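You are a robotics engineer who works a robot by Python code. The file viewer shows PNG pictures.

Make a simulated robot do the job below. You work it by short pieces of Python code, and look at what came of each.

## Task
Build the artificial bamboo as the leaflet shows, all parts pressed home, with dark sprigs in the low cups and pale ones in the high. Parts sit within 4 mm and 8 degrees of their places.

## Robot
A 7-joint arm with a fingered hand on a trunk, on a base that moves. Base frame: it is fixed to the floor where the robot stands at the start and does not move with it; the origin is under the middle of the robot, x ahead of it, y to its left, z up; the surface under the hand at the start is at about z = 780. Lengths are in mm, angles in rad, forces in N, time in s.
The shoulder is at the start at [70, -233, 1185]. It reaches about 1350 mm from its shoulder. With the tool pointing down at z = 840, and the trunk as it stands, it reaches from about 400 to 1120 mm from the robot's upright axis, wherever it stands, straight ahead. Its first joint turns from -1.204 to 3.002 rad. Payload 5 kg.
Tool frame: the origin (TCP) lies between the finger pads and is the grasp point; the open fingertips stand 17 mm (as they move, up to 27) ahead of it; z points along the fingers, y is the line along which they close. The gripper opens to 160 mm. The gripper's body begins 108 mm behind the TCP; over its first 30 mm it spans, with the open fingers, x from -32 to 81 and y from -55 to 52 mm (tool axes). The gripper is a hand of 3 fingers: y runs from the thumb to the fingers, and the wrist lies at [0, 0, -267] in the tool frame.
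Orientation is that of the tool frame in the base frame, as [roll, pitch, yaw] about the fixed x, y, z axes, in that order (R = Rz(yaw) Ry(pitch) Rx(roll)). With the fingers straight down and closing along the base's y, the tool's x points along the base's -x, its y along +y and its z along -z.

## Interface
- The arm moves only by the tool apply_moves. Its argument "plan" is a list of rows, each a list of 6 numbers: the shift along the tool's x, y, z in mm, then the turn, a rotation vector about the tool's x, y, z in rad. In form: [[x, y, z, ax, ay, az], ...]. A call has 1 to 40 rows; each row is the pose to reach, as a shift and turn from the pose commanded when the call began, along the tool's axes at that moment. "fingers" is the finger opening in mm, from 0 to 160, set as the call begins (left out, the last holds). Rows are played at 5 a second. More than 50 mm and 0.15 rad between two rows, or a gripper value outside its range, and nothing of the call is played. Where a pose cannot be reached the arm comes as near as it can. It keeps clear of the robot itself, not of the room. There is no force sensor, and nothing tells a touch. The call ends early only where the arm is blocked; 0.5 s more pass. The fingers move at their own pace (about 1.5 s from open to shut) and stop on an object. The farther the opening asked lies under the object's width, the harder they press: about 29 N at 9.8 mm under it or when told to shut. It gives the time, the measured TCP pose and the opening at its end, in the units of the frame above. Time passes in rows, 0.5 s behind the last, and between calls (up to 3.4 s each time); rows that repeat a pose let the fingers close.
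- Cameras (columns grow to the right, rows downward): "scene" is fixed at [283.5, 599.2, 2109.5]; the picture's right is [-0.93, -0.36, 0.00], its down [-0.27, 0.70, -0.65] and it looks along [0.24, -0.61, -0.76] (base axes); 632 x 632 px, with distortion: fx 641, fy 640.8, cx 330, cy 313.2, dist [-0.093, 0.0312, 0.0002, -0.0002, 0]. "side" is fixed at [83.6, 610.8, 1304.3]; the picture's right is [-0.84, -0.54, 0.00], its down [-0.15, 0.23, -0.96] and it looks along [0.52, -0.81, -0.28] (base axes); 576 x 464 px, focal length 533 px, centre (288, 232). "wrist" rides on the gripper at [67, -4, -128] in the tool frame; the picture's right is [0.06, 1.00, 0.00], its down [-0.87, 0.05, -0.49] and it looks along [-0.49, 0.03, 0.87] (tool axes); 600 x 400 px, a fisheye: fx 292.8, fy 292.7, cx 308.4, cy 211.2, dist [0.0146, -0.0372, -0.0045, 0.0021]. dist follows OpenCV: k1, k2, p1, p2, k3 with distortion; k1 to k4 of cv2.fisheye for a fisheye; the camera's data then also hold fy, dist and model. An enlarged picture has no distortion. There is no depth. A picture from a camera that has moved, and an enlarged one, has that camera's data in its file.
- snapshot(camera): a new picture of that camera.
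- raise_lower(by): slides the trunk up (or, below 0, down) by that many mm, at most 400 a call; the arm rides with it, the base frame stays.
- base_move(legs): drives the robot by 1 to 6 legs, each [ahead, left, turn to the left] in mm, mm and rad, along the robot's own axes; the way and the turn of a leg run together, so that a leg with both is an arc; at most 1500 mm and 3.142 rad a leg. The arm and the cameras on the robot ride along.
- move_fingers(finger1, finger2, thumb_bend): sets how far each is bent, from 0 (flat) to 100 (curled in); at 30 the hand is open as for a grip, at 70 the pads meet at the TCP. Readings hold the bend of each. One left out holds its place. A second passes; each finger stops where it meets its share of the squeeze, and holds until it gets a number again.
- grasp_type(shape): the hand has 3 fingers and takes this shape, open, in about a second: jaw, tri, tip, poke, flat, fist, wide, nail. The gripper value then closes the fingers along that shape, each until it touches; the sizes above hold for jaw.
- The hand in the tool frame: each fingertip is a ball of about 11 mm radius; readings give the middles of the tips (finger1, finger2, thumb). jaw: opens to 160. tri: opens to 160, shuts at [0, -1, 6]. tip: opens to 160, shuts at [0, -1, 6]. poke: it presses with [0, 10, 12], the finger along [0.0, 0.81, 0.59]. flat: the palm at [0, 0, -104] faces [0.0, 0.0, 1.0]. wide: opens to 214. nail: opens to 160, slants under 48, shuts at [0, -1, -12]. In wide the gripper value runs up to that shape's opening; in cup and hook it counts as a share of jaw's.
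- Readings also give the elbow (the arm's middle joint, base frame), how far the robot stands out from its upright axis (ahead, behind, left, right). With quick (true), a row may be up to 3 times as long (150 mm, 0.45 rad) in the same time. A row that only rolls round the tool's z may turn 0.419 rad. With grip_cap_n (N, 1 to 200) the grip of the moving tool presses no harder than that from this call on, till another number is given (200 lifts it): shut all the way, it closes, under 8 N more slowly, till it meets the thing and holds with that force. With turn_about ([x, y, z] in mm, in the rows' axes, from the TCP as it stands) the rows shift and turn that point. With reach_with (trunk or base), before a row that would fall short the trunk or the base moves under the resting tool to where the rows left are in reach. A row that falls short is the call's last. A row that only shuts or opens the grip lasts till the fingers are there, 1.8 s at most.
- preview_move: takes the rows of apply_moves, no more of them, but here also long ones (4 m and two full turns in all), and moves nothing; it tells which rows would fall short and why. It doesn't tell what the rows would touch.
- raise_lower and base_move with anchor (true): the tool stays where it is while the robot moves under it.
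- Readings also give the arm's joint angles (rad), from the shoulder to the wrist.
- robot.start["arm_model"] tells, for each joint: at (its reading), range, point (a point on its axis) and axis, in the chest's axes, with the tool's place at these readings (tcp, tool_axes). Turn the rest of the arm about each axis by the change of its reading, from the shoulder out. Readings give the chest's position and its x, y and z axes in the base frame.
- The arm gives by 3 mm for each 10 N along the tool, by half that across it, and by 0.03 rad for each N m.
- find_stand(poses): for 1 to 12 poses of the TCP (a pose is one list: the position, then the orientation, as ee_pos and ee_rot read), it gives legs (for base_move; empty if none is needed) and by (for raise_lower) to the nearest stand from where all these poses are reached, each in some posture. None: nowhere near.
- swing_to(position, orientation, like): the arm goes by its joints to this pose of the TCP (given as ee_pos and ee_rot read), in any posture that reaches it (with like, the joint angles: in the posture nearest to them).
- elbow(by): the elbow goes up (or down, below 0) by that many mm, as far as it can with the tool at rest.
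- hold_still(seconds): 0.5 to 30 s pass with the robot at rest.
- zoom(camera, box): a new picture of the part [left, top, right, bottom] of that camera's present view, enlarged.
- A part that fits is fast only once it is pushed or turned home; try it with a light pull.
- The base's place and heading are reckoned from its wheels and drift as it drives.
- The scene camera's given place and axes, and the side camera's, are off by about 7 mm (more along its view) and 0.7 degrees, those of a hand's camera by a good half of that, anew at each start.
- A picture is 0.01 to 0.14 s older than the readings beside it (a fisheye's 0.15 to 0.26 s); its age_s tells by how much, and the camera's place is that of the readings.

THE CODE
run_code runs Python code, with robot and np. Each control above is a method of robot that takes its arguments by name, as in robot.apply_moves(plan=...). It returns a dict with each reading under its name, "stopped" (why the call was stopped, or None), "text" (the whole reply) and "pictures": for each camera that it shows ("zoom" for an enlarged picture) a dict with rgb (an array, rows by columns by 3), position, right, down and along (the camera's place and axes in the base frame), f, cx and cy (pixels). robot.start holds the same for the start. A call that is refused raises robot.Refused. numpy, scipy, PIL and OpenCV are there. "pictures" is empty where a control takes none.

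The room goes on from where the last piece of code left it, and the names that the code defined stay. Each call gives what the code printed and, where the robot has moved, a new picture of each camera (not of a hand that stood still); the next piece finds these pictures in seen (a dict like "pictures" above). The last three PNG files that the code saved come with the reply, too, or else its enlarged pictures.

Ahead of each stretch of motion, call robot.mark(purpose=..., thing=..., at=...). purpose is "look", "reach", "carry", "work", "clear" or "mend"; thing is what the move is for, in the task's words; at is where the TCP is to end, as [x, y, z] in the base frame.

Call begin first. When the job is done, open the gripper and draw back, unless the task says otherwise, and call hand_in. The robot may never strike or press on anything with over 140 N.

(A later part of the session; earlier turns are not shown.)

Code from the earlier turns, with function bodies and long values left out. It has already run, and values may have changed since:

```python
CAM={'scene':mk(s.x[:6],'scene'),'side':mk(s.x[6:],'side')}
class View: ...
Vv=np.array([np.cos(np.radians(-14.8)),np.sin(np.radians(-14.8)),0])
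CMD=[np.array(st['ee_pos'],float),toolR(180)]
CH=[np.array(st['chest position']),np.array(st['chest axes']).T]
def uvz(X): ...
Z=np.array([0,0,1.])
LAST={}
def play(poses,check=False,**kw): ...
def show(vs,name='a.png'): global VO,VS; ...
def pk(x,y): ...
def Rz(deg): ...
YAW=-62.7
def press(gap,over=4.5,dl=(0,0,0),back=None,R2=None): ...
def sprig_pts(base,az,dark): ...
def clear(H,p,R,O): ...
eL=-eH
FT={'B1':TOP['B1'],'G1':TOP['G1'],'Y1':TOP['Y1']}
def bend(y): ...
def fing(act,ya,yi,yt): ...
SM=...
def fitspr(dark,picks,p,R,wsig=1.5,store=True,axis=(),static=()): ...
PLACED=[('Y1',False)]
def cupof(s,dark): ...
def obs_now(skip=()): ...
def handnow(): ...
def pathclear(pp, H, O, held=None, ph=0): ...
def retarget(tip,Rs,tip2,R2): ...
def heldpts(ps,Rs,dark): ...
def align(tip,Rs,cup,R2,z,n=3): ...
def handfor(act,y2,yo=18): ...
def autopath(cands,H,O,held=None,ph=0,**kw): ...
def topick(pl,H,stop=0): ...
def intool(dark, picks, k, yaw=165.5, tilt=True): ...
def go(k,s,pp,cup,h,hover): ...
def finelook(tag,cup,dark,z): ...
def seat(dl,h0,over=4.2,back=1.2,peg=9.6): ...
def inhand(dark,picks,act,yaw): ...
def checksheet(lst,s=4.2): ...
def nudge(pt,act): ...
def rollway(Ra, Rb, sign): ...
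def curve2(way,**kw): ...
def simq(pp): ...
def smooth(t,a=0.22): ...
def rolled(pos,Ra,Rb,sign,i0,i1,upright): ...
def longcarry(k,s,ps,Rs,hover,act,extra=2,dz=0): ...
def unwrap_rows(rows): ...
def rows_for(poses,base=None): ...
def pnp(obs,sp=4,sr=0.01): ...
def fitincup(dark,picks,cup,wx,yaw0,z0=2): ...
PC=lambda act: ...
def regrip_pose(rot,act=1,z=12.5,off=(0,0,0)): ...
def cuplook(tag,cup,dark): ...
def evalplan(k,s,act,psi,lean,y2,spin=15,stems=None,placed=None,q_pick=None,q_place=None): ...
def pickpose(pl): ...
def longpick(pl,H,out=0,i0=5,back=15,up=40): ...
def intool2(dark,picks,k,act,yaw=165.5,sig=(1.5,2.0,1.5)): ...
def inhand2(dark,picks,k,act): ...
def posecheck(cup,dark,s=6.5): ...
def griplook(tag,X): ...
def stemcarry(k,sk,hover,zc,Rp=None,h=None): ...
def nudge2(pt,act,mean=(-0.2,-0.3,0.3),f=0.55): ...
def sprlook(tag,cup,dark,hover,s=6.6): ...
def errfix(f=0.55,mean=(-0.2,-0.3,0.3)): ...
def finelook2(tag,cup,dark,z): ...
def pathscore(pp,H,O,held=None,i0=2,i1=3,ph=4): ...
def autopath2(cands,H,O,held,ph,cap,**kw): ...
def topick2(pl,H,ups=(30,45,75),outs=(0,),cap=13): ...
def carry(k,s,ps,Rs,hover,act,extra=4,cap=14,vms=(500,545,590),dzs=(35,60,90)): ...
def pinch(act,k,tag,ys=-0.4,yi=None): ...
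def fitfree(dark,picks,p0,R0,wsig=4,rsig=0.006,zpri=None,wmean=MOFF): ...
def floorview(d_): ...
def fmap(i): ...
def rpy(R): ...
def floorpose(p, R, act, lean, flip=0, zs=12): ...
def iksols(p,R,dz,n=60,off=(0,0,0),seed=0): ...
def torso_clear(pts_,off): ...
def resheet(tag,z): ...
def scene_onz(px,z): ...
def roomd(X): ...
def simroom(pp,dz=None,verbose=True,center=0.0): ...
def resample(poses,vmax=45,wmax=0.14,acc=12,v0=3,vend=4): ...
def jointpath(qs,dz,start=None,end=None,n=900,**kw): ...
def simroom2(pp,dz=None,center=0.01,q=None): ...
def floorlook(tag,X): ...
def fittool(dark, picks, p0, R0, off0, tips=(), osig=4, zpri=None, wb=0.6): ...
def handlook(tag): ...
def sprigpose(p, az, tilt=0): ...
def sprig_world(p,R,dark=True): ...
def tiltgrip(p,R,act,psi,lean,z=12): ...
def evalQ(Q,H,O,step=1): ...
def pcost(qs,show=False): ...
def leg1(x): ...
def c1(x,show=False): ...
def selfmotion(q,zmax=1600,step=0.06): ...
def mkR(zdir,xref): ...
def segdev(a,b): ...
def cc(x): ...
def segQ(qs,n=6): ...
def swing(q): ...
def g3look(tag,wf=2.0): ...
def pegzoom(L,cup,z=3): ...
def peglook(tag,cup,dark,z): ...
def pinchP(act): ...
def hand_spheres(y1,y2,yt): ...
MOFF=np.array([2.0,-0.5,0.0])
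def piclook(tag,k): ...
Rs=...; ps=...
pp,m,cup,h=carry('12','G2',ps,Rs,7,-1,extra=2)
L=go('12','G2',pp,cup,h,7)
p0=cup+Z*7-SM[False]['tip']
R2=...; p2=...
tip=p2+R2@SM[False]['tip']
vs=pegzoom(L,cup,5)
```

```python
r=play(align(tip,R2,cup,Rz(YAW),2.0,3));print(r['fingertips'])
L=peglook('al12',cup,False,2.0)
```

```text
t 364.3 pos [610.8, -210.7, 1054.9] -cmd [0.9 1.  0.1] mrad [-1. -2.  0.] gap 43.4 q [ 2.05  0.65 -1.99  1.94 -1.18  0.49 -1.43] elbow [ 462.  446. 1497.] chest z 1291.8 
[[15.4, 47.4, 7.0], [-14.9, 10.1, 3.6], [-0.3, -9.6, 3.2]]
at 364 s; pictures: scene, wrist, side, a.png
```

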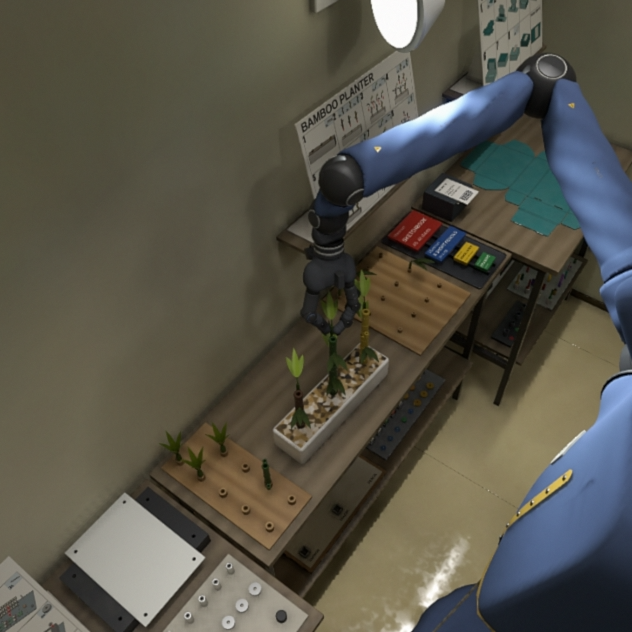

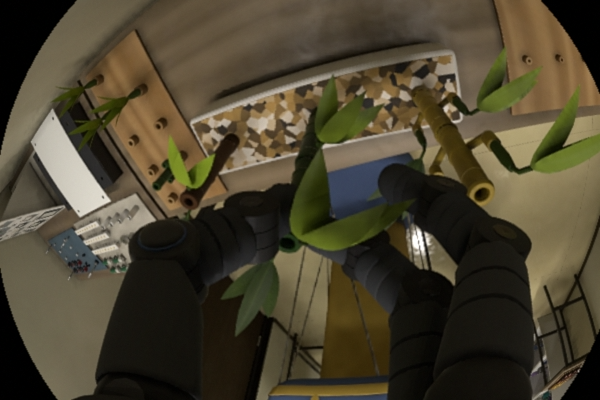

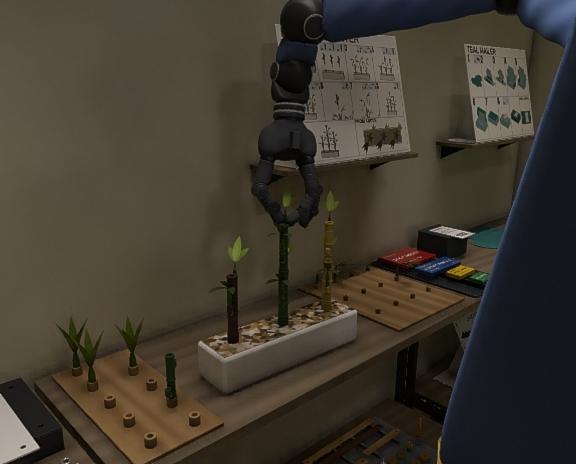

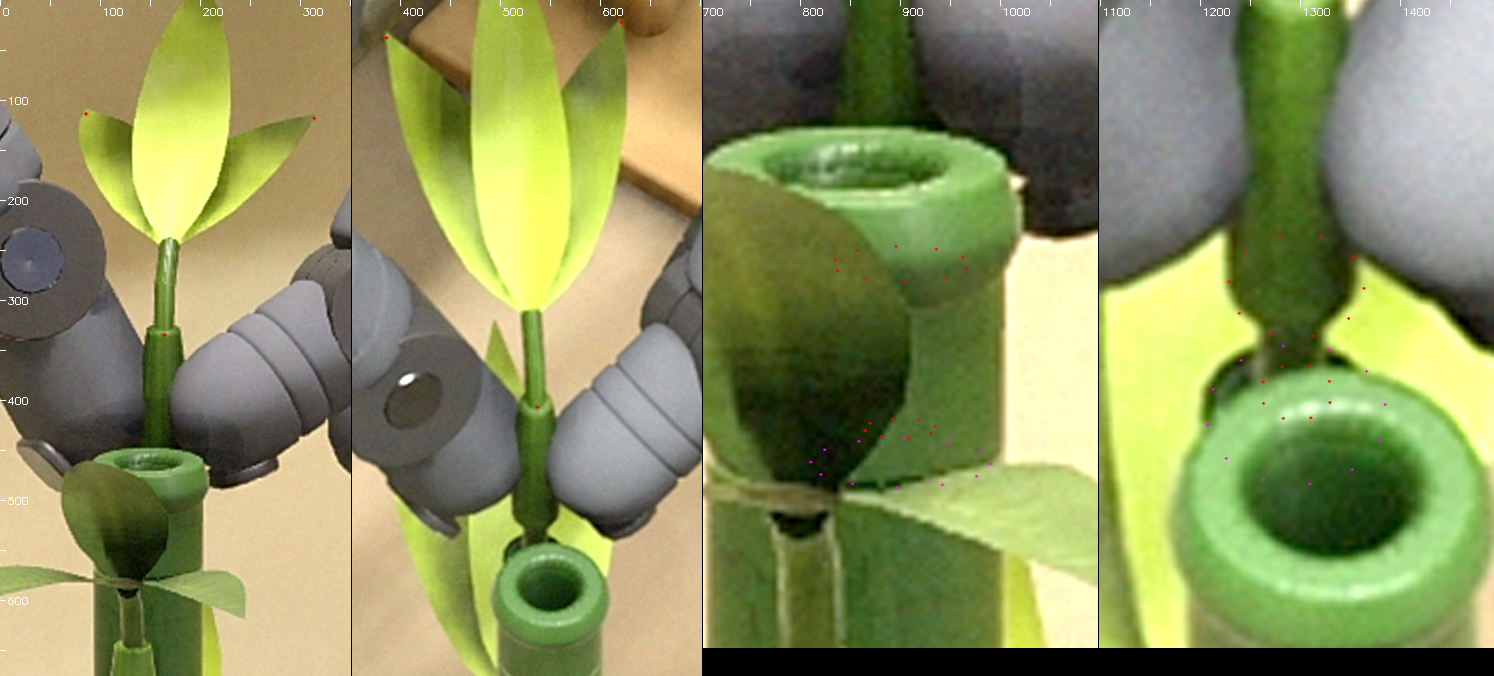

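```python
c=CMD[0].copy();R=CMD[1]
r=play([(c-Z*z,R) for z in (1.8,3.6,5.5,7.3)]);print(r['fingertips'])
L=peglook('in12',cup,False,-5.0)
```

```text
t 365.4 pos [611.2, -210.9, 1047.4] -cmd [ 1.3  0.8 -0.1] mrad [-2. -1.  1.] gap 43.3 q [ 2.04  0.65 -1.99  1.94 -1.18  0.48 -1.43] elbow [ 462.  445. 1492.] chest z 1291.9 
[[15.4, 47.4, 7.0], [-14.9, 10.1, 3.6], [0.2, -8.8, 5.0]]
at 365 s; pictures: scene, wrist, side, a.png
```

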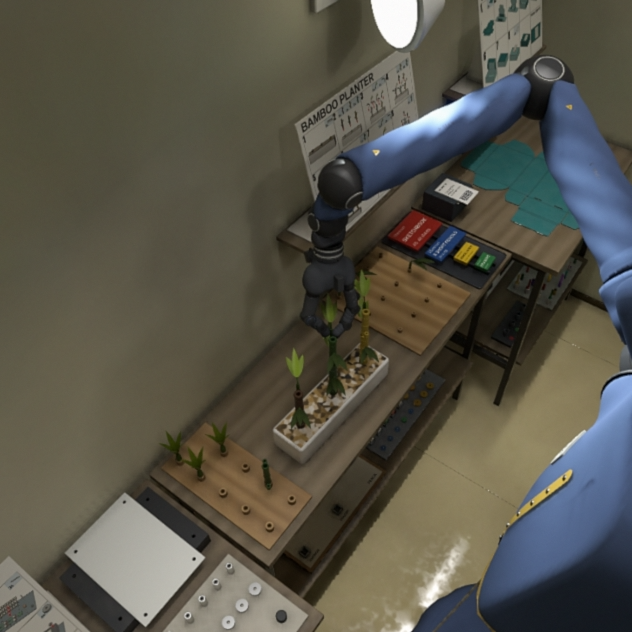

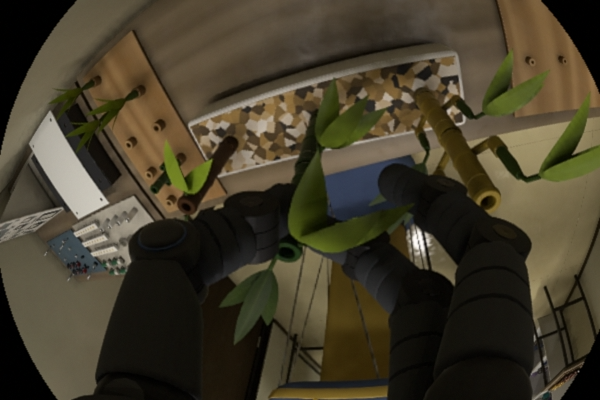

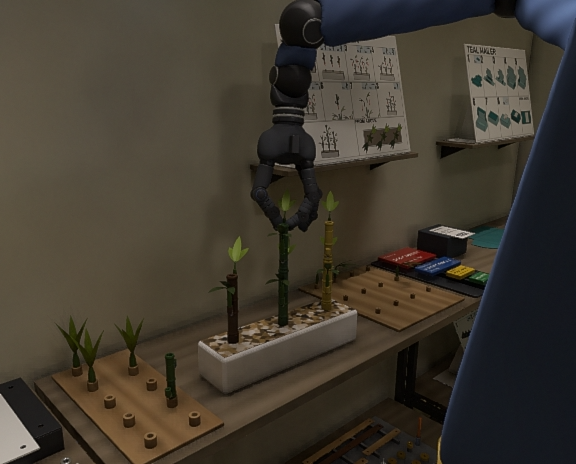

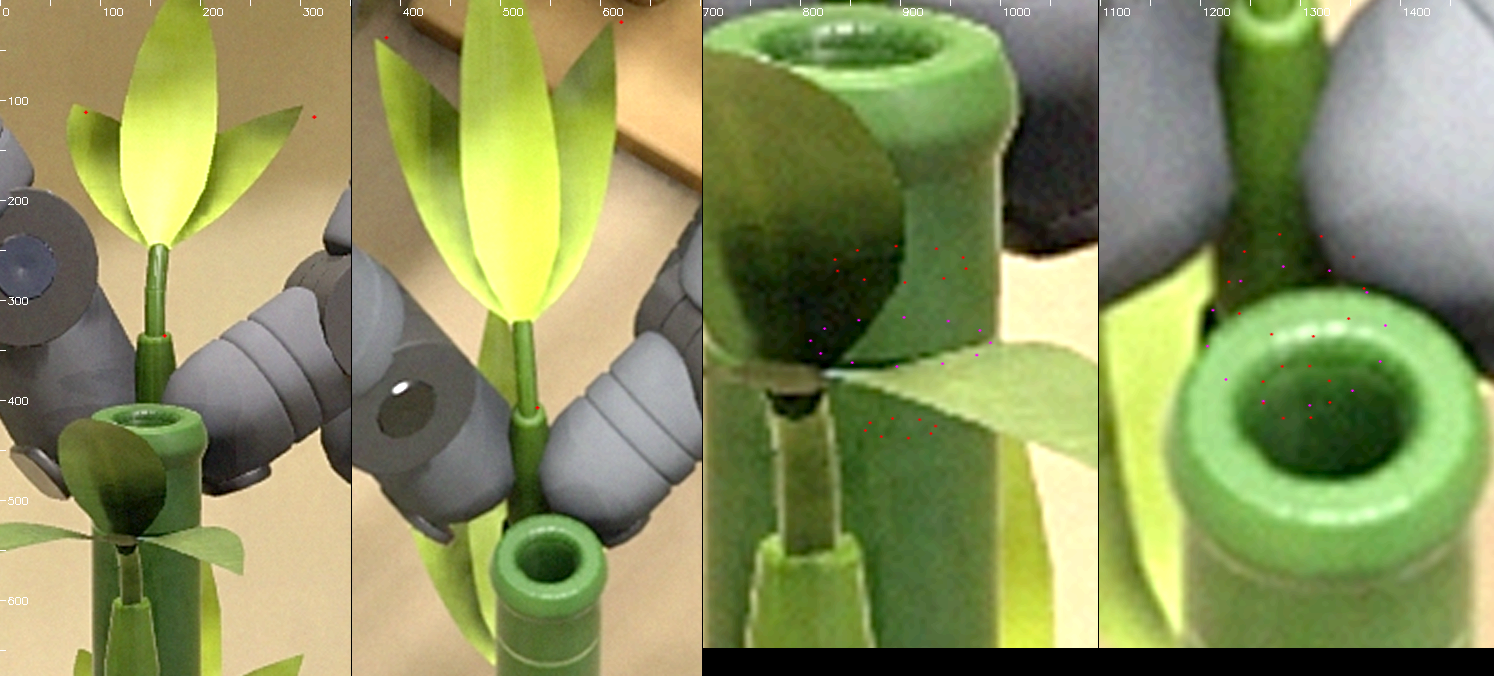

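```python
robot.mark(purpose='work',thing='pale sprig',at=[float(x) for x in CMD[0]-Z*4])
r=press(4.0,over=4.3,dl=np.array([-0.5,-1.4,0]),back=1.0);print(r['fingertips'])
L=peglook('pr12',cup,False,-9.48)
```

```text
t 367.0 pos [609.2, -212.6, 1043.1] -cmd [-0.2  0.5 -1.4] mrad [-1. -2. -2.] gap 43.9 q [ 2.04  0.66 -1.99  1.94 -1.18  0.47 -1.43] elbow [ 465.  446. 1487.] chest z 1291.6 
[[15.4, 47.4, 7.0], [-14.6, 9.4, 3.3], [0.3, -10.2, 4.2]]
at 367 s; pictures: scene, wrist, side, a.png
```

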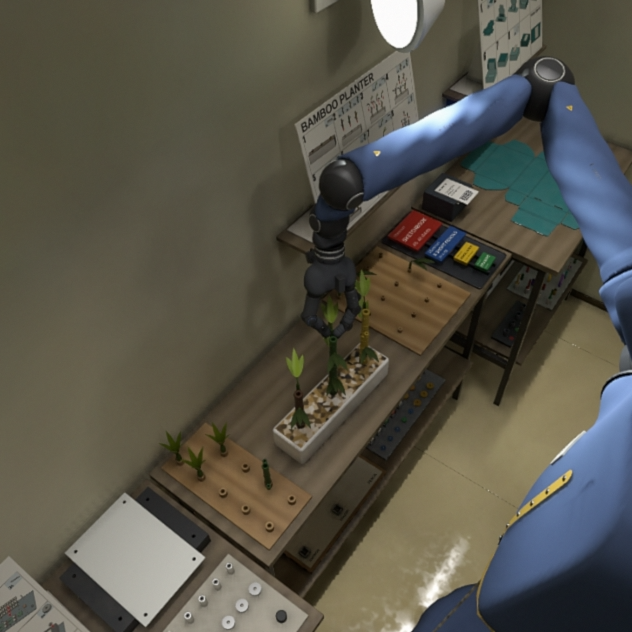

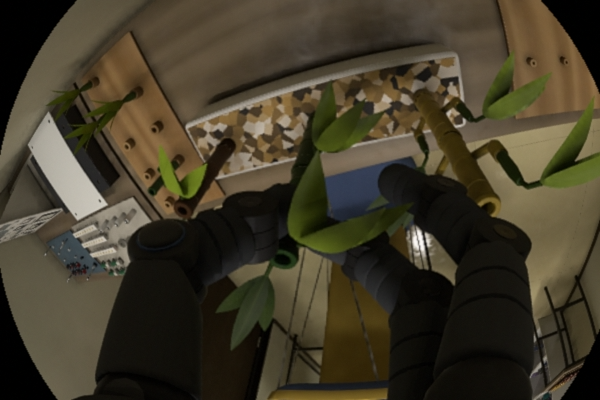

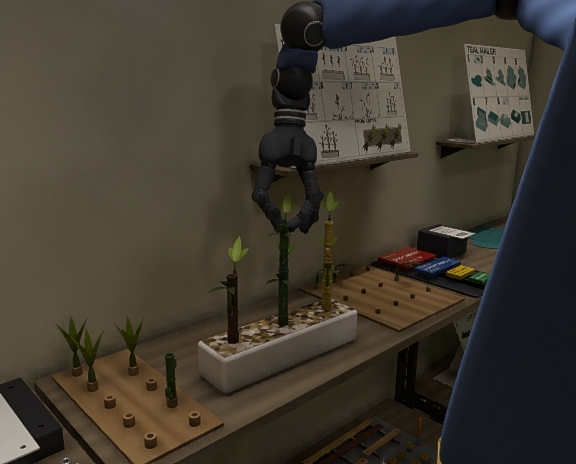

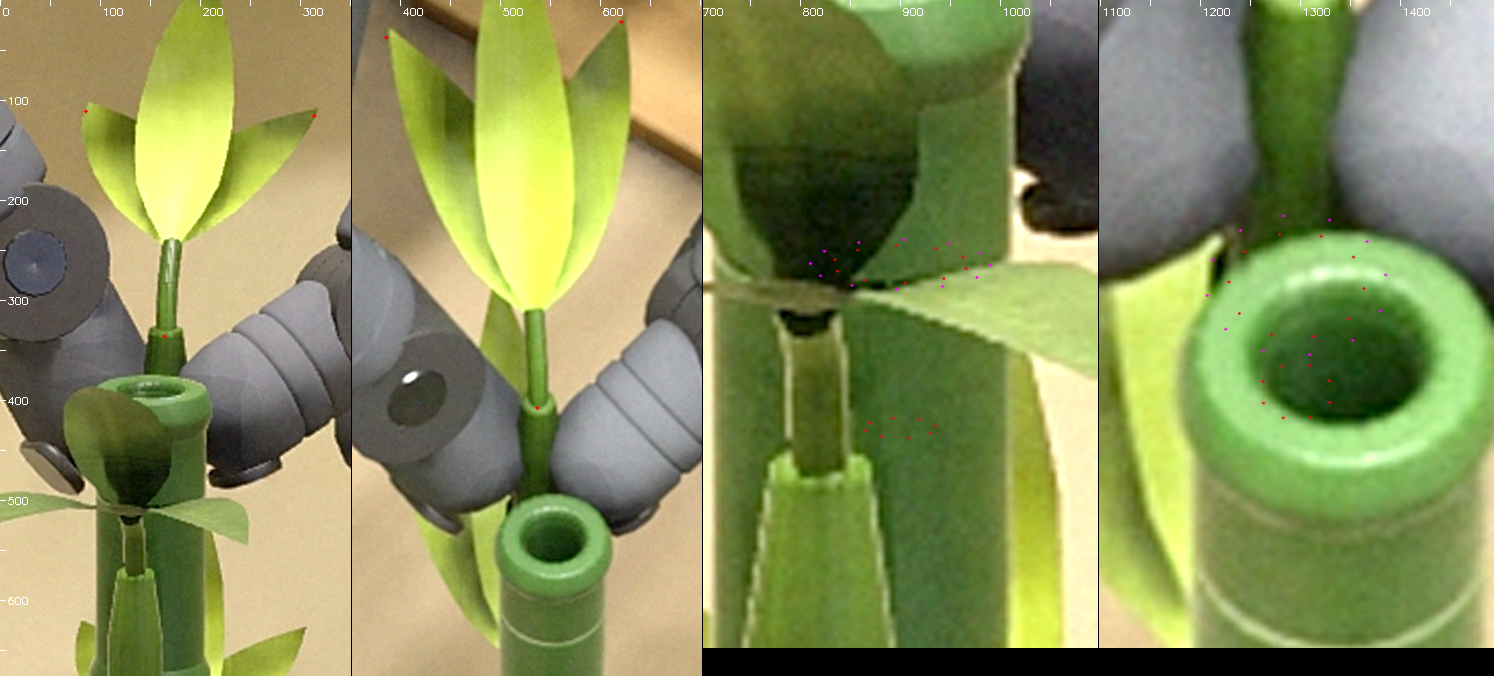

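```python
robot.mark(purpose='clear',thing='pale sprig',at=[float(x) for x in CMD[0]+Z*60])
fing(-1,18,50,18)
L=peglook('rel12',cup,False,-9.48)
```

```text
tips [[15.0, 49.7, 7.7], [-15.3, 18.0, 6.0], [0.0, -19.7, 4.0]] [50.0, 66.0, 66.0] 56.5 None
at 368 s; pictures: scene, wrist, side, a.png
```

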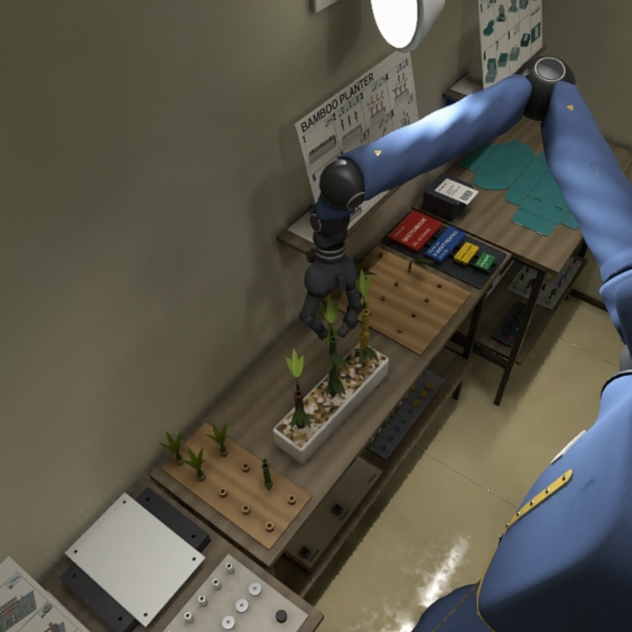

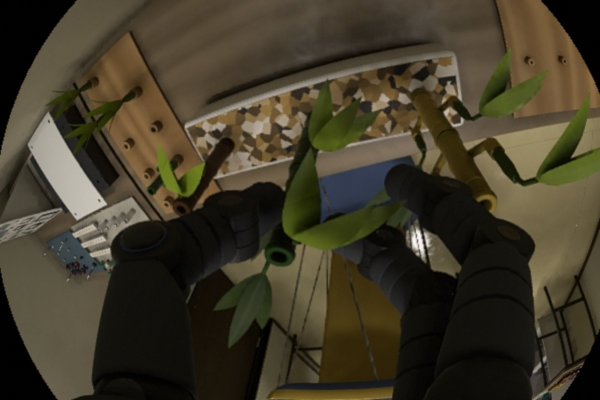

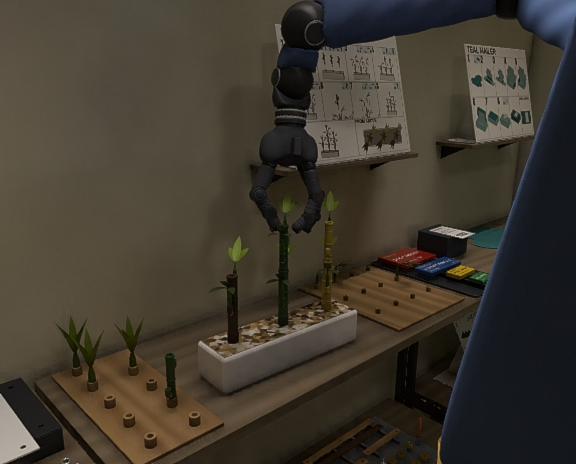

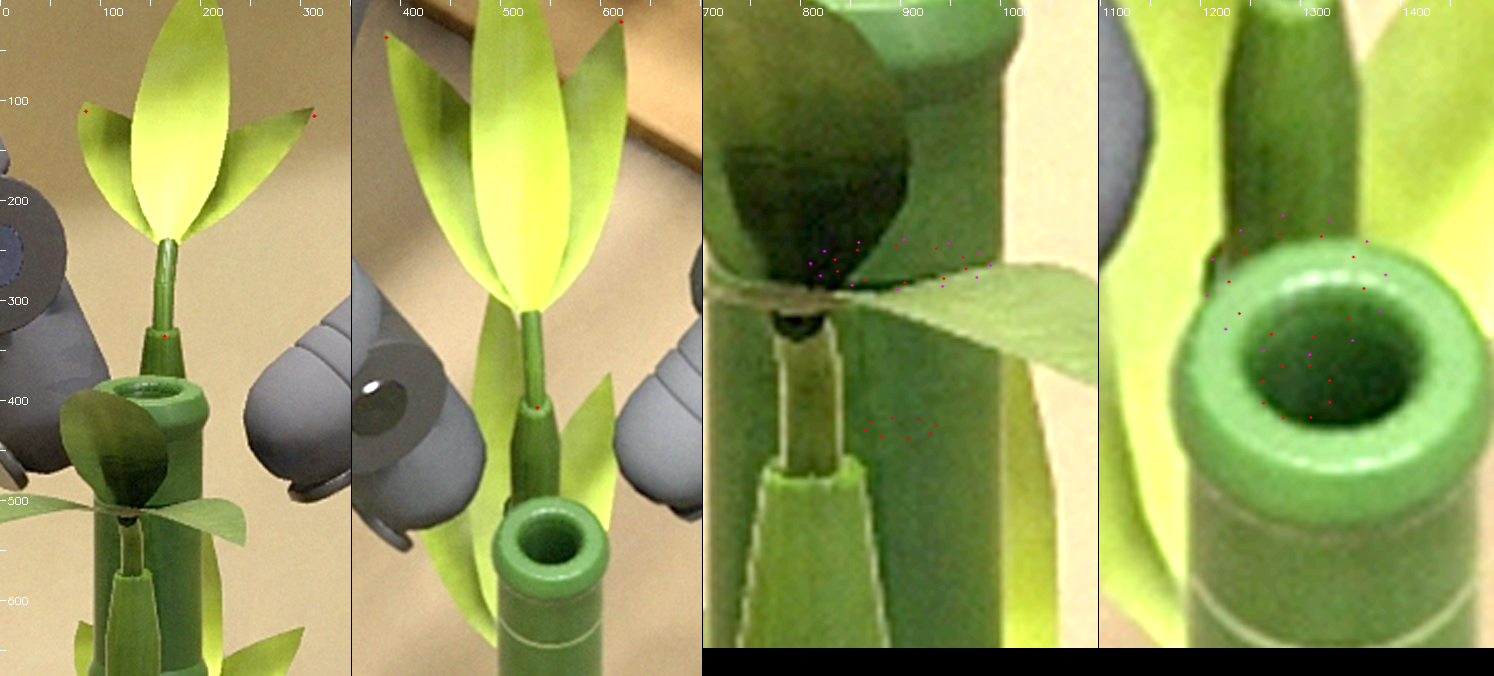

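```python
PLACED.append(('G2',0));dz=LAST['r']['chest position'][2]-CH[0][2]
for a in ((-1,-116,8,50),(-1,-116,12,50),(-1,-110,8,50),(-1,-112,12,50)): evalplan('13','Y2',*a)
pl=('13','Y2',0,0,-1,-116,9,50);H=handnow()
pp=topick2(pl,H,ups=(45,60,75),outs=(np.zeros(3),-Vv*10))
print(len(pp),[(uvz(p).round().tolist()) for p,_ in pp[::3]])
```

```text
act -1 psi -116 lean 8 y2 50 | pick nb 62.3 own 7.8 env 31 board 10 arm 28 j7 0.21 | place 2.4 open 7.3 env 135 arm 139 err 0 marg 0.28 [ 2.16  0.64 -2.18  2.23 -1.19  0.1   1.84]
act -1 psi -116 lean 12 y2 50 | pick nb 62.6 own 7.9 env 48 board 7 arm 45 j7 0.22 | place 2.4 open 6.1 env 141 arm 130 err 0 marg 0.27 [ 2.18  0.59 -2.21  2.24 -1.19  0.06  1.89]
act -1 psi -110 lean 8 y2 50 | pick nb 67.0 own 8.5 env 31 board 10 arm 28 j7 0.10 | place 2.4 open 9.7 env 137 arm 144 err 0 marg 0.28 [ 2.15  0.66 -2.17  2.23 -1.19  0.08  1.73]
act -1 psi -112 lean 12 y2 50 | pick nb 66.0 own 8.4 env 49 board 7 arm 45 j7 0.14 | place 2.4 open 9.9 env 144 arm 134 err 0 marg 0.26 [ 2.18  0.6  -2.2   2.25 -1.19  0.05  1.82]
rows 32 hand 6.5 at 0 env 33 at 28
sim end q [ 1.79  1.16 -2.16  1.63 -1.04 -0.02  0.25] min margin 0.1 arm clearance 30
[6.5, 12.3, 15.9, 21.6, 23.0, 22.4, 29.2, 42.6, 59.7, 60.5, 67.8, 78.8, 88.4, 93.1, 96.3, 98.5, 102.6, 107.6, 112.9, 120.3, 128.2, 136.4, 152.9, 128.8, 118.1, 112.2, 102.9, 83.9, 72.5, 68.6, 63.9, 62.4] own [49.4, 39.3, 26.4, 11.7, 8.0, 6.7, 6.9]
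32 [[50.0, 644.0, 1055.0], [58.0, 637.0, 1099.0], [93.0, 607.0, 1104.0], [143.0, 563.0, 1104.0], [190.0, 527.0, 1102.0], [216.0, 519.0, 1096.0], [289.0, 543.0, 1059.0], [390.0, 602.0, 998.0], [487.0, 659.0, 939.0], [527.0, 702.0, 883.0], [527.0, 707.0, 823.0]]
at 368 s; pictures: none, as the robot has not moved
```

```python
pl=('13','Y2',0,0,-1,-114,12,50);H=handnow()
pp=topick2(pl,H,ups=(45,60,75),outs=(np.zeros(3),-Vv*10))
robot.mark(purpose='reach',thing='dark sprig',at=[float(x) for x in pp[-1][0]])
r=play(pp,check=True);print(r['fingertips'])
L=piclook('pick13','13')
```

```text
rows 31 hand 6.5 at 0 env 46 at 27
sim end q [ 1.79  1.19 -2.15  1.66 -1.   -0.07  0.21] min margin 0.14 arm clearance 42
[6.6, 12.5, 16.4, 20.9, 21.2, 19.9, 27.5, 42.8, 49.0, 50.0, 59.4, 71.0, 80.9, 85.5, 88.7, 92.7, 99.8, 107.4, 122.8, 126.9, 136.1, 151.8, 128.3, 117.2, 112.4, 104.4, 85.7, 73.5, 70.2, 65.6, 64.3] own [49.7, 40.7, 24.8, 13.2, 8.2, 6.8, 6.9]
t 374.9 pos [548.9, -691.3, 814.5] -cmd [-0.2 -0.8 -1.5] mrad [2. 1. 2.] gap 56.5 q [ 1.77  1.2  -2.11  1.69 -1.04 -0.09  0.22] elbow [ 661.  256. 1320.] chest z 1290.7 
[[15.0, 49.7, 7.7], [-15.3, 18.0, 6.0], [0.0, -19.7, 4.0]]
at 375 s; pictures: scene, wrist, side, a.png
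```

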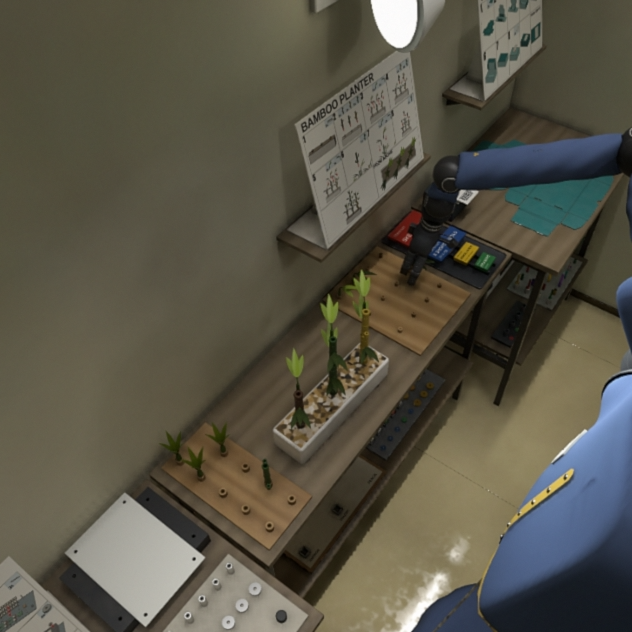

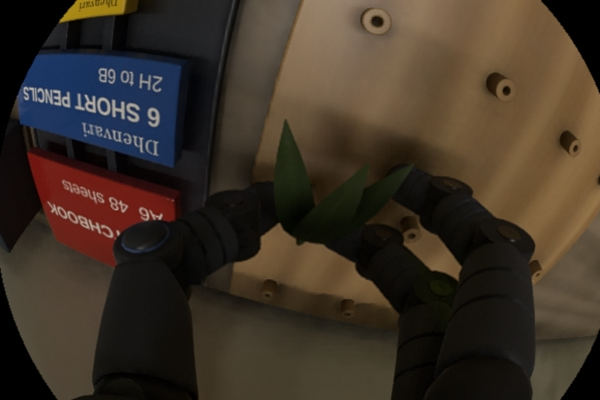

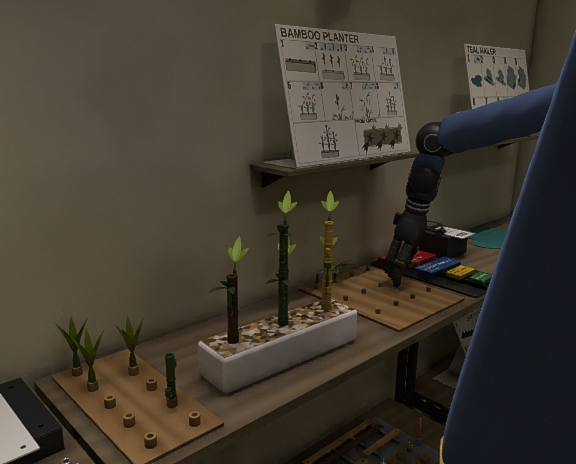

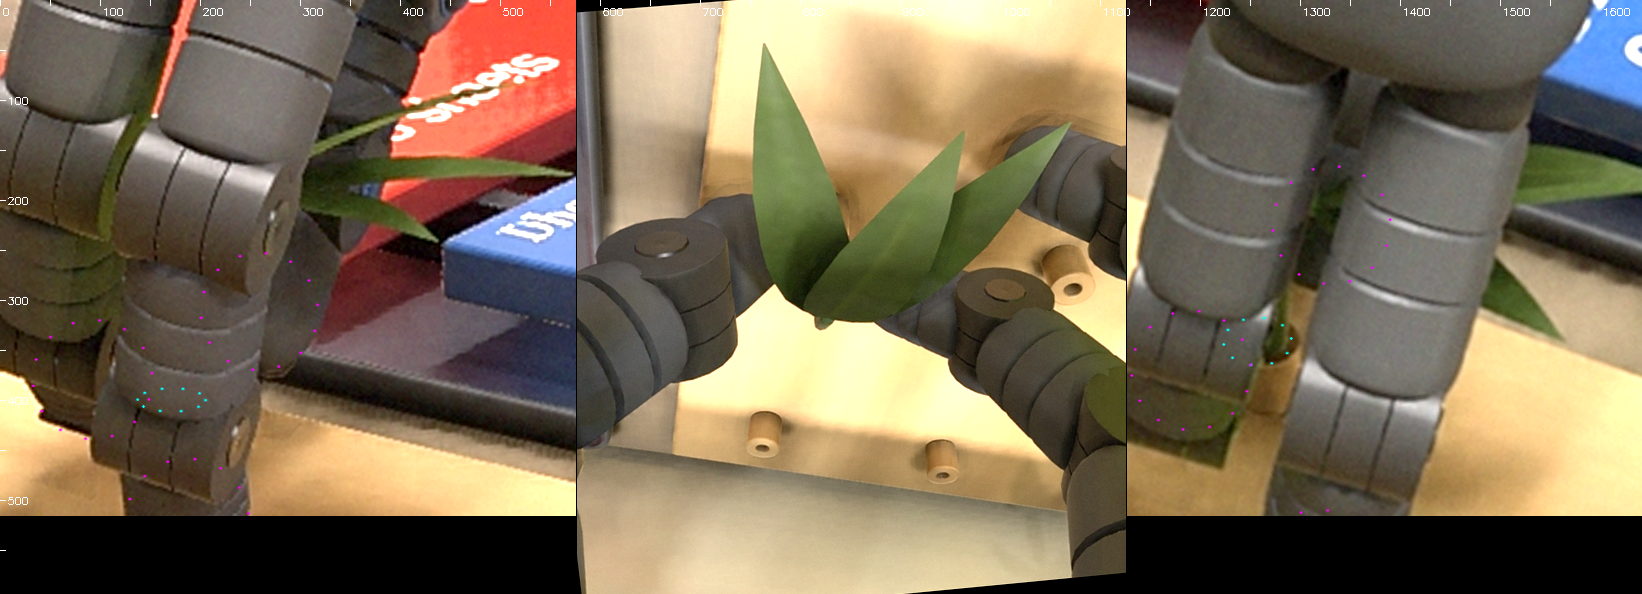

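```python
pt,p_,R_,ho=intool2(True,{'L':[(440,242),(1565,341),(1072,122)],'R':[(574,174),(765,43)],'M':[(964,131)]},'13',-1,sig=(3,3,1.5))
print(pinchP(-1))
```

```text
res [-0.8 -0.4  0.5 -0.2  0.  -0.4  0.2  0.7 -0.3  0.3  0.3  0.2] sprig-HT [-0.9 -0.6  0.1] yaw 165.0 tilt (x,y) deg [-2.6  0.6] hand offset [2.3 0.2 0.7] 
   in tool [-8.5 -1.   1.7] world offset from pinch centre [-0.9 -0.6  0.9]
[-9.2 -0.3  2.7]
at 375 s; pictures: none, as the robot has not moved
```

```python
nudge2(pt,-1,f=0)
L=pinch(-1,'13','pin13')
```

```text
nudge [-0.9 -0.6  0.4]
t 375.4 pos [547.5, -689.8, 815.3] -cmd [-0.7  1.3 -1.2] mrad [2. 1. 2.] gap 56.5 q [ 1.78  1.2  -2.11  1.69 -1.04 -0.09  0.21] elbow [ 659.  253. 1320.] chest z 1290.6 
{'finger2': 74.0, 'thumb_bend': 71.45} [[15.0, 49.7, 7.7], [-15.4, 9.2, 3.7], [0.0, -9.7, 5.3]] [50.0, 71.0, 70.0] sum 18.9
at 377 s; pictures: scene, wrist, side, a.png
```

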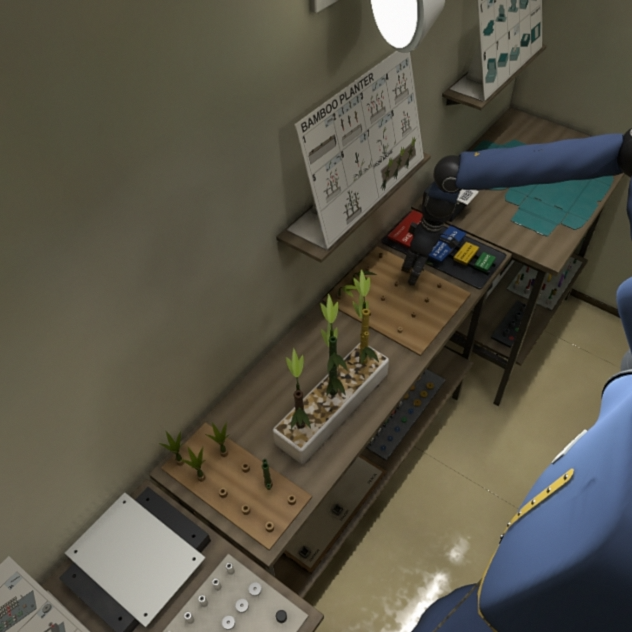

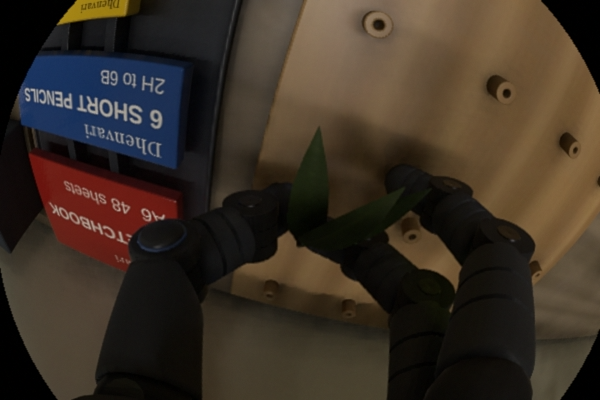

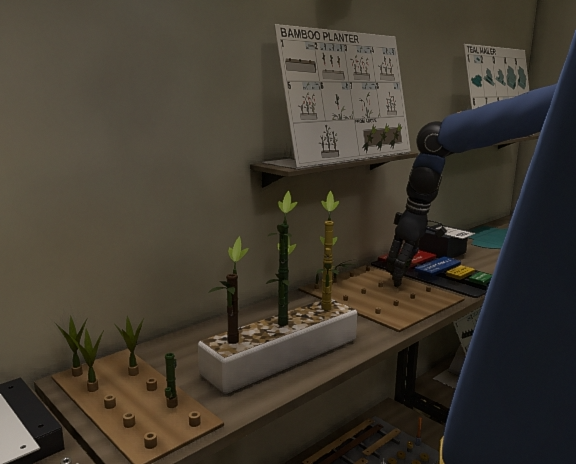

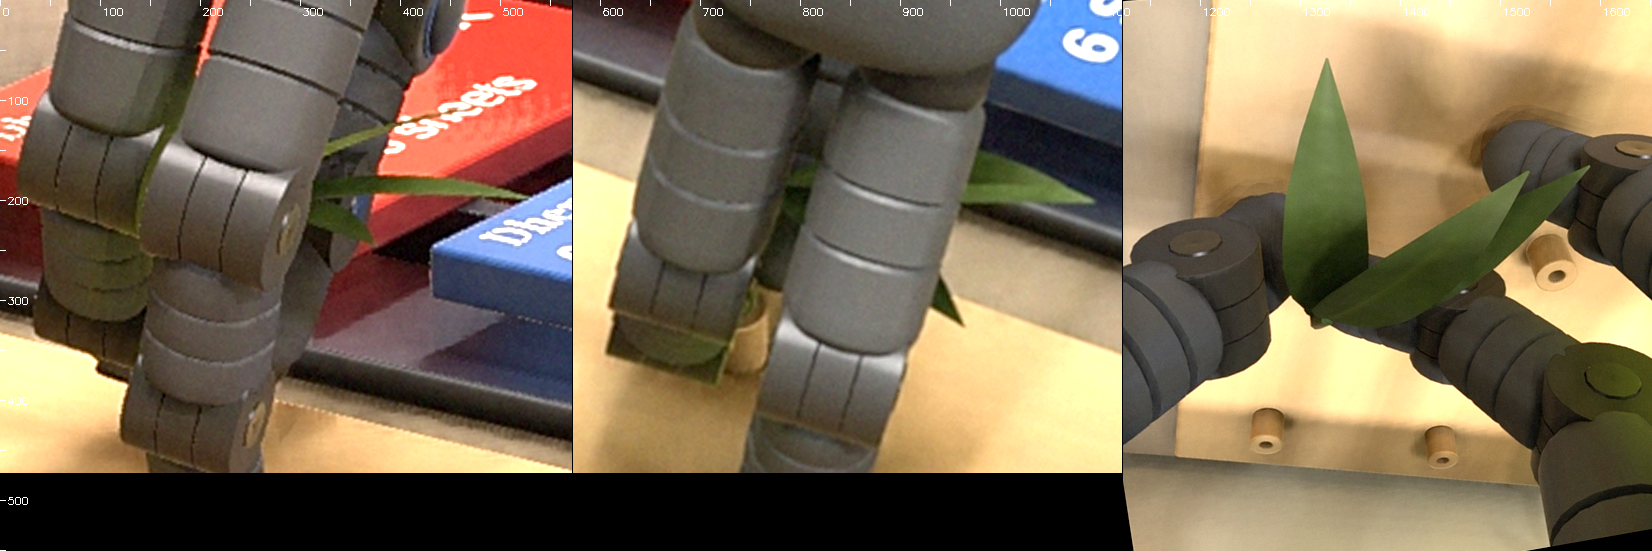

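```python
ps,Rs=inhand2(True,{'L':[(374,246),(963,326),(1590,165)],'R':[(523,200),(1094,201),(1327,58)],'M':[(1529,171)]},'13',-1)
dz=LAST['r']['chest position'][2]-CH[0][2]
pp,m,cup,h=carry('13','Y2',ps,Rs,7,-1,extra=1)
print(len(pp),m)
```

```text
res [ 0.2  0.1 -0.3  0.  -0.1 -0.1  2.5 -0.  -1.8  0.1 -0.   0.1  0.1  0.2] sprig-HT [-0.3  0.8  0.5] yaw 156.1 tilt (x,y) deg [-2.5 -0.9] hand offset [3.1 0.1 0.7] 
   in tool [-9.7 -0.8  2.1] world offset from pinch centre [ 0.4 -0.4  0.7]
seated: hand 0.1 env 136 axis [ 0.07 -0.17 -0.98]
rows 22 hand 6.6 at 21 env 47 at 1 held 17.4 at 19
sim end q [ 2.07  0.65 -2.02  2.2  -1.38  0.12  1.89] min margin 0.0 arm clearance 44
hand [71, 76, 84, 98, 111, 115, 127, 140, 119, 102, 94, 95, 96, 90, 78, 62, 42, 30, 14, 7, 7, 7] 
held [117, 118, 119, 125, 129, 129, 134, 149, 171, 152, 143, 139, 136, 120, 100, 77, 52, 38, 30, 17, 11, 6]
22 6.563645191237992
at 377 s; pictures: none, as the robot has not moved
```

```python
def closest(H,p,R,O,th=8):
    C=p+H[:,:3]@R.T;D=np.linalg.norm(C[:,None]-O[None,:,:3],axis=2)-H[:,3:4]-O[None,:,3]
    return [(i,round(float(D[i].min()),1),(O[D[i].argmin(),:3]-cup).round().tolist(),float(O[D[i].argmin(),3])) for i in range(len(H)) if D[i].min()<th]
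H=handnow();O=obs_now(['13']);Rh=pp[-1][1];hs=h-Z*16.84
print(closest(H,hs+MOFF,Rh,O))
print((hs+MOFF+H[[0,10,20],:3]@Rh.T-cup).round(1))
mm,cl,em,Q,el=simroom2(pp,center=0);print(Q[::2].round(2))
```

```text
[(4, 7.7, [45.0, 88.0, 31.0], 9.0), (5, 5.4, [45.0, 88.0, 49.0], 9.0), (6, 0.1, [45.0, 88.0, 55.0], 9.0), (10, 4.3, [-0.0, -0.0, -4.0], 5.0), (20, 4.1, [-0.0, -0.0, -4.0], 5.0)]
[[ 14.   52.8   1.5]
 [ 11.9   3.1   9.9]
 [-11.7  -2.1  10.7]]
[[ 1.78  1.2  -2.11  1.67 -1.04 -0.08  0.21]
 [ 1.83  1.22 -2.09  1.7  -1.1  -0.07  0.21]
 [ 1.91  1.27 -2.06  1.79 -1.21 -0.07  0.27]
 [ 1.96  1.27 -2.03  1.95 -1.32 -0.09  0.55]
 [ 2.01  1.22 -2.    2.13 -1.43 -0.07  0.89]
 [ 2.13  1.13 -2.04  2.28 -1.47  0.01  1.25]
 [ 2.23  0.99 -2.05  2.41 -1.47  0.13  1.61]
 [ 2.21  0.81 -1.99  2.41 -1.44  0.21  1.91]
 [ 2.16  0.69 -1.99  2.31 -1.4   0.2   1.95]
 [ 2.12  0.63 -2.    2.23 -1.39  0.18  1.93]
 [ 2.08  0.64 -2.02  2.2  -1.37  0.13  1.89]]
at 377 s; pictures: none, as the robot has not moved
```

```python
held=heldpts(ps,Rs,True)
S_,lv_=sprig_pts(np.zeros(3),0,True);Wl=ps+np.vstack([S_,lv_])[:,:3]@Rs.T;heldall=np.c_[(Wl-CMD[0]-MOFF)@CMD[1],np.vstack([S_,lv_])[:,3]]
for y1 in (50,44,38,32,26):
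    H_=hand_spheres(y1,9.2,9.7)
    print(y1,'G2',[round(clear(H_[:10],hs+MOFF+Z*z,Rh,O),1) for z in(-3,0,8,17,30)],'own',round(clear(H_[:10],np.zeros(3),np.eye(3),heldall),1))
print((hs+MOFF+H[:10,:3]@Rh.T-FT['G2']).round(0))
```

```text
50 G2 [-0.4, 0.1, 2.9, 6.8, 7.9] own 26.0
44 G2 [1.4, 1.7, 4.0, 8.9, 12.2] own 23.4
38 G2 [3.7, 3.8, 5.7, 10.0, 16.0] own 20.6
32 G2 [6.5, 6.6, 8.0, 11.7, 19.7] own 17.5
26 G2 [9.9, 9.8, 10.8, 14.0, 21.4] own 14.0
[[-31. -35. -60.]
 [-29. -30. -53.]
 [-26. -25. -47.]
 [-23. -19. -41.]
 [-23. -16. -28.]
 [-22. -12. -14.]
 [-22.  -8.  -1.]
 [-30. -14.  16.]
 [-38. -20.  33.]
 [-46. -25.  50.]]
at 377 s; pictures: none, as the robot has not moved
```

```python
r=robot.move_fingers(finger1=bend(30));LAST['r']=r;print(r['fingertips'],r['bend'])
T=np.array(r['fingertips']);assert 18<T[1,1]-T[2,1]<21
pp,m,cup,h=carry('13','Y2',ps,Rs,7,-1,extra=1)
L=go('13','Y2',pp,cup,h,7)
```

```text
[[14.8, 31.0, 6.8], [-15.6, 7.5, 4.1], [0.1, -12.2, 5.4]] [60.0, 71.0, 70.0]
seated: hand 3.4 env 136 axis [ 0.07 -0.17 -0.98]
rows 21 hand 5.2 at 20 env 47 at 1 held 17.2 at 18
sim end q [ 2.03  0.66 -1.97  2.2  -1.42  0.11  1.88] min margin 0.0 arm clearance 44
hand [72, 77, 85, 98, 110, 111, 116, 129, 112, 84, 65, 58, 57, 38, 27, 23, 21, 22, 11, 5, 5] 
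held [117, 118, 119, 125, 127, 124, 123, 132, 153, 132, 114, 104, 92, 71, 49, 35, 30, 28, 17, 11, 6]
t 382.5 pos [538.4, -263.3, 1019.6] -cmd [-1.4  2.8 -1.7] mrad [ 1.  1. -1.] gap 29.3 q [ 2.19  0.59 -2.17  2.22 -1.24  0.15  1.93] elbow [ 433.  433. 1550.] chest z 1291.7 
[[14.8, 31.0, 6.8], [-15.6, 7.5, 4.1], [-0.2, -12.0, 4.2]]
at 382 s; pictures: scene, wrist, side, a.png
```

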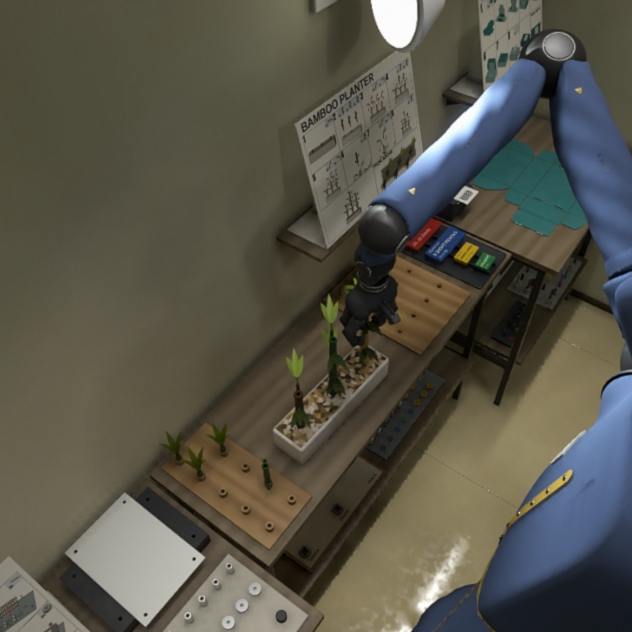

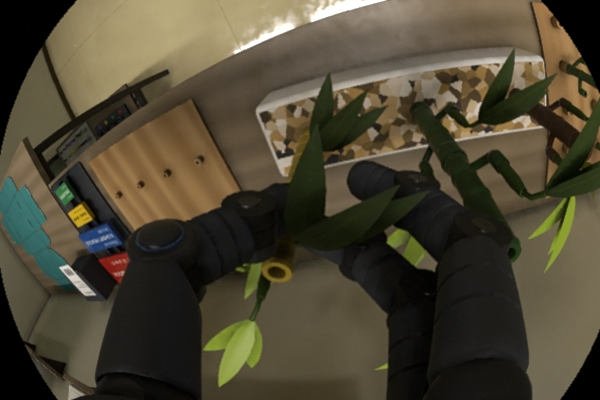

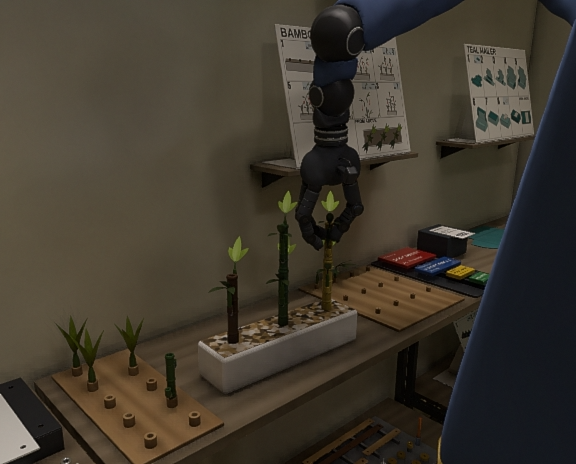

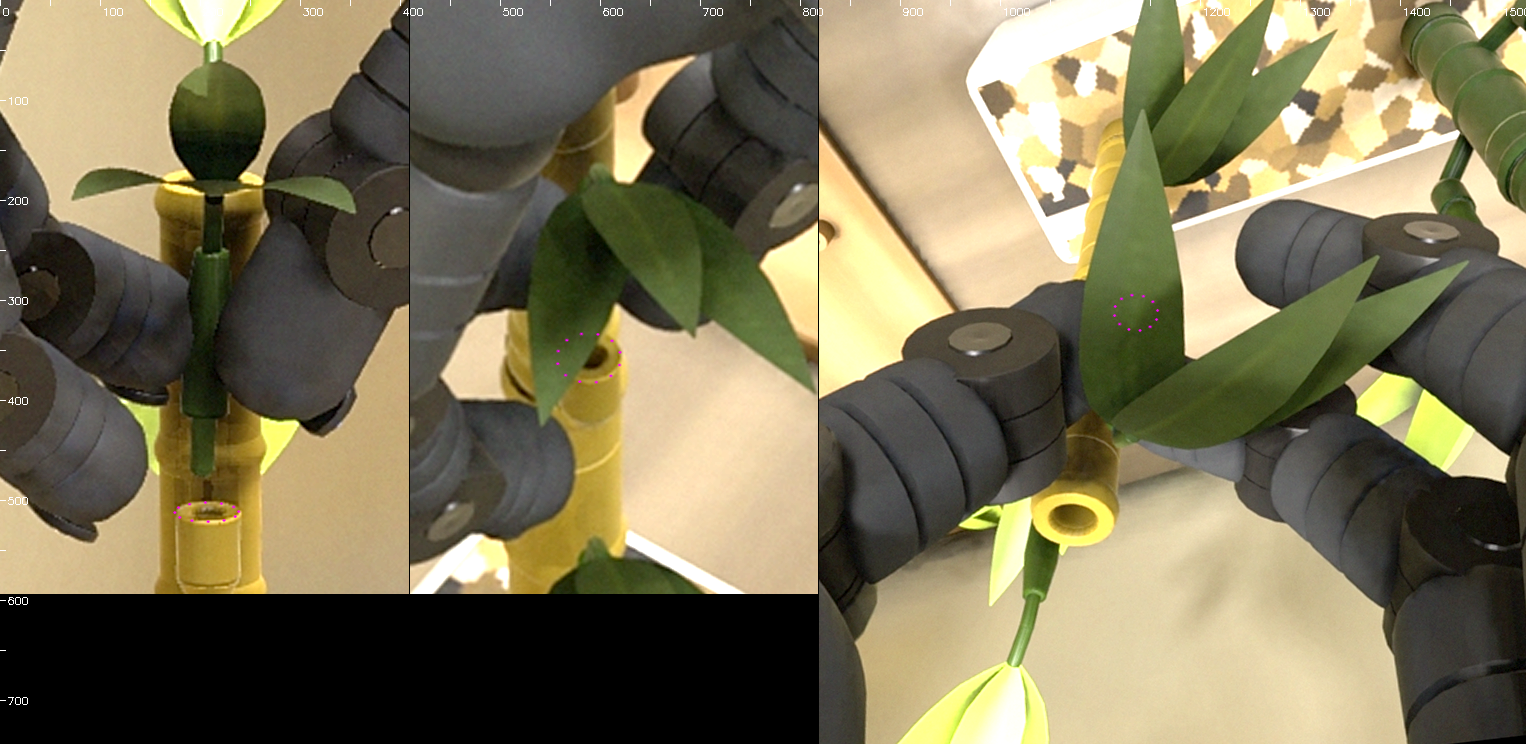

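```python
p0=cup+Z*7-SM[True]['tip']
p2,R2=fitspr(True,{'tip':[(202,472)],'sh':[(204,413)],'top':[(210,253)],'L':[(72,199),(542,424),(1469,261)],'R':[(355,213),(1142,110)],'M':[(696,336),(1379,256)]},p0,Rz(YAW+180),wsig=3,store=False,static=[(FT['Y2'],(1073,517))])
tip=p2+R2@SM[True]['tip'];print('tip-cup',tip-cup)
X=cup+Z*40+eL*30
vs=pegzoom(L,cup,5)+[View(L['scene'],CAM['scene'],X,80,70,8.7,gain=3.5)]
for v in vs: v.circ(tip,2,(255,0,0),n=8).circ(p2,3.75,(255,0,0),n=10).dots(np.array([p2+R2@SM[True][n_] for n_ in ('L','R','M','top')]),(255,0,0),1.3)
show(vs)
```

```text
res {'top2': [0.5, -2.2], 'static10': [0.2, 1.9]} wrist shift [ 2.2 -1.5  1.2]
   tip [ 548.84 -271.35  998.87] +- [0.32 0.51 0.23] yaw 117.4 tilt (x,y) deg [-2.  -1.4]
tip-cup [-0.21  2.17  6.89]
at 382 s; pictures: a.png
```

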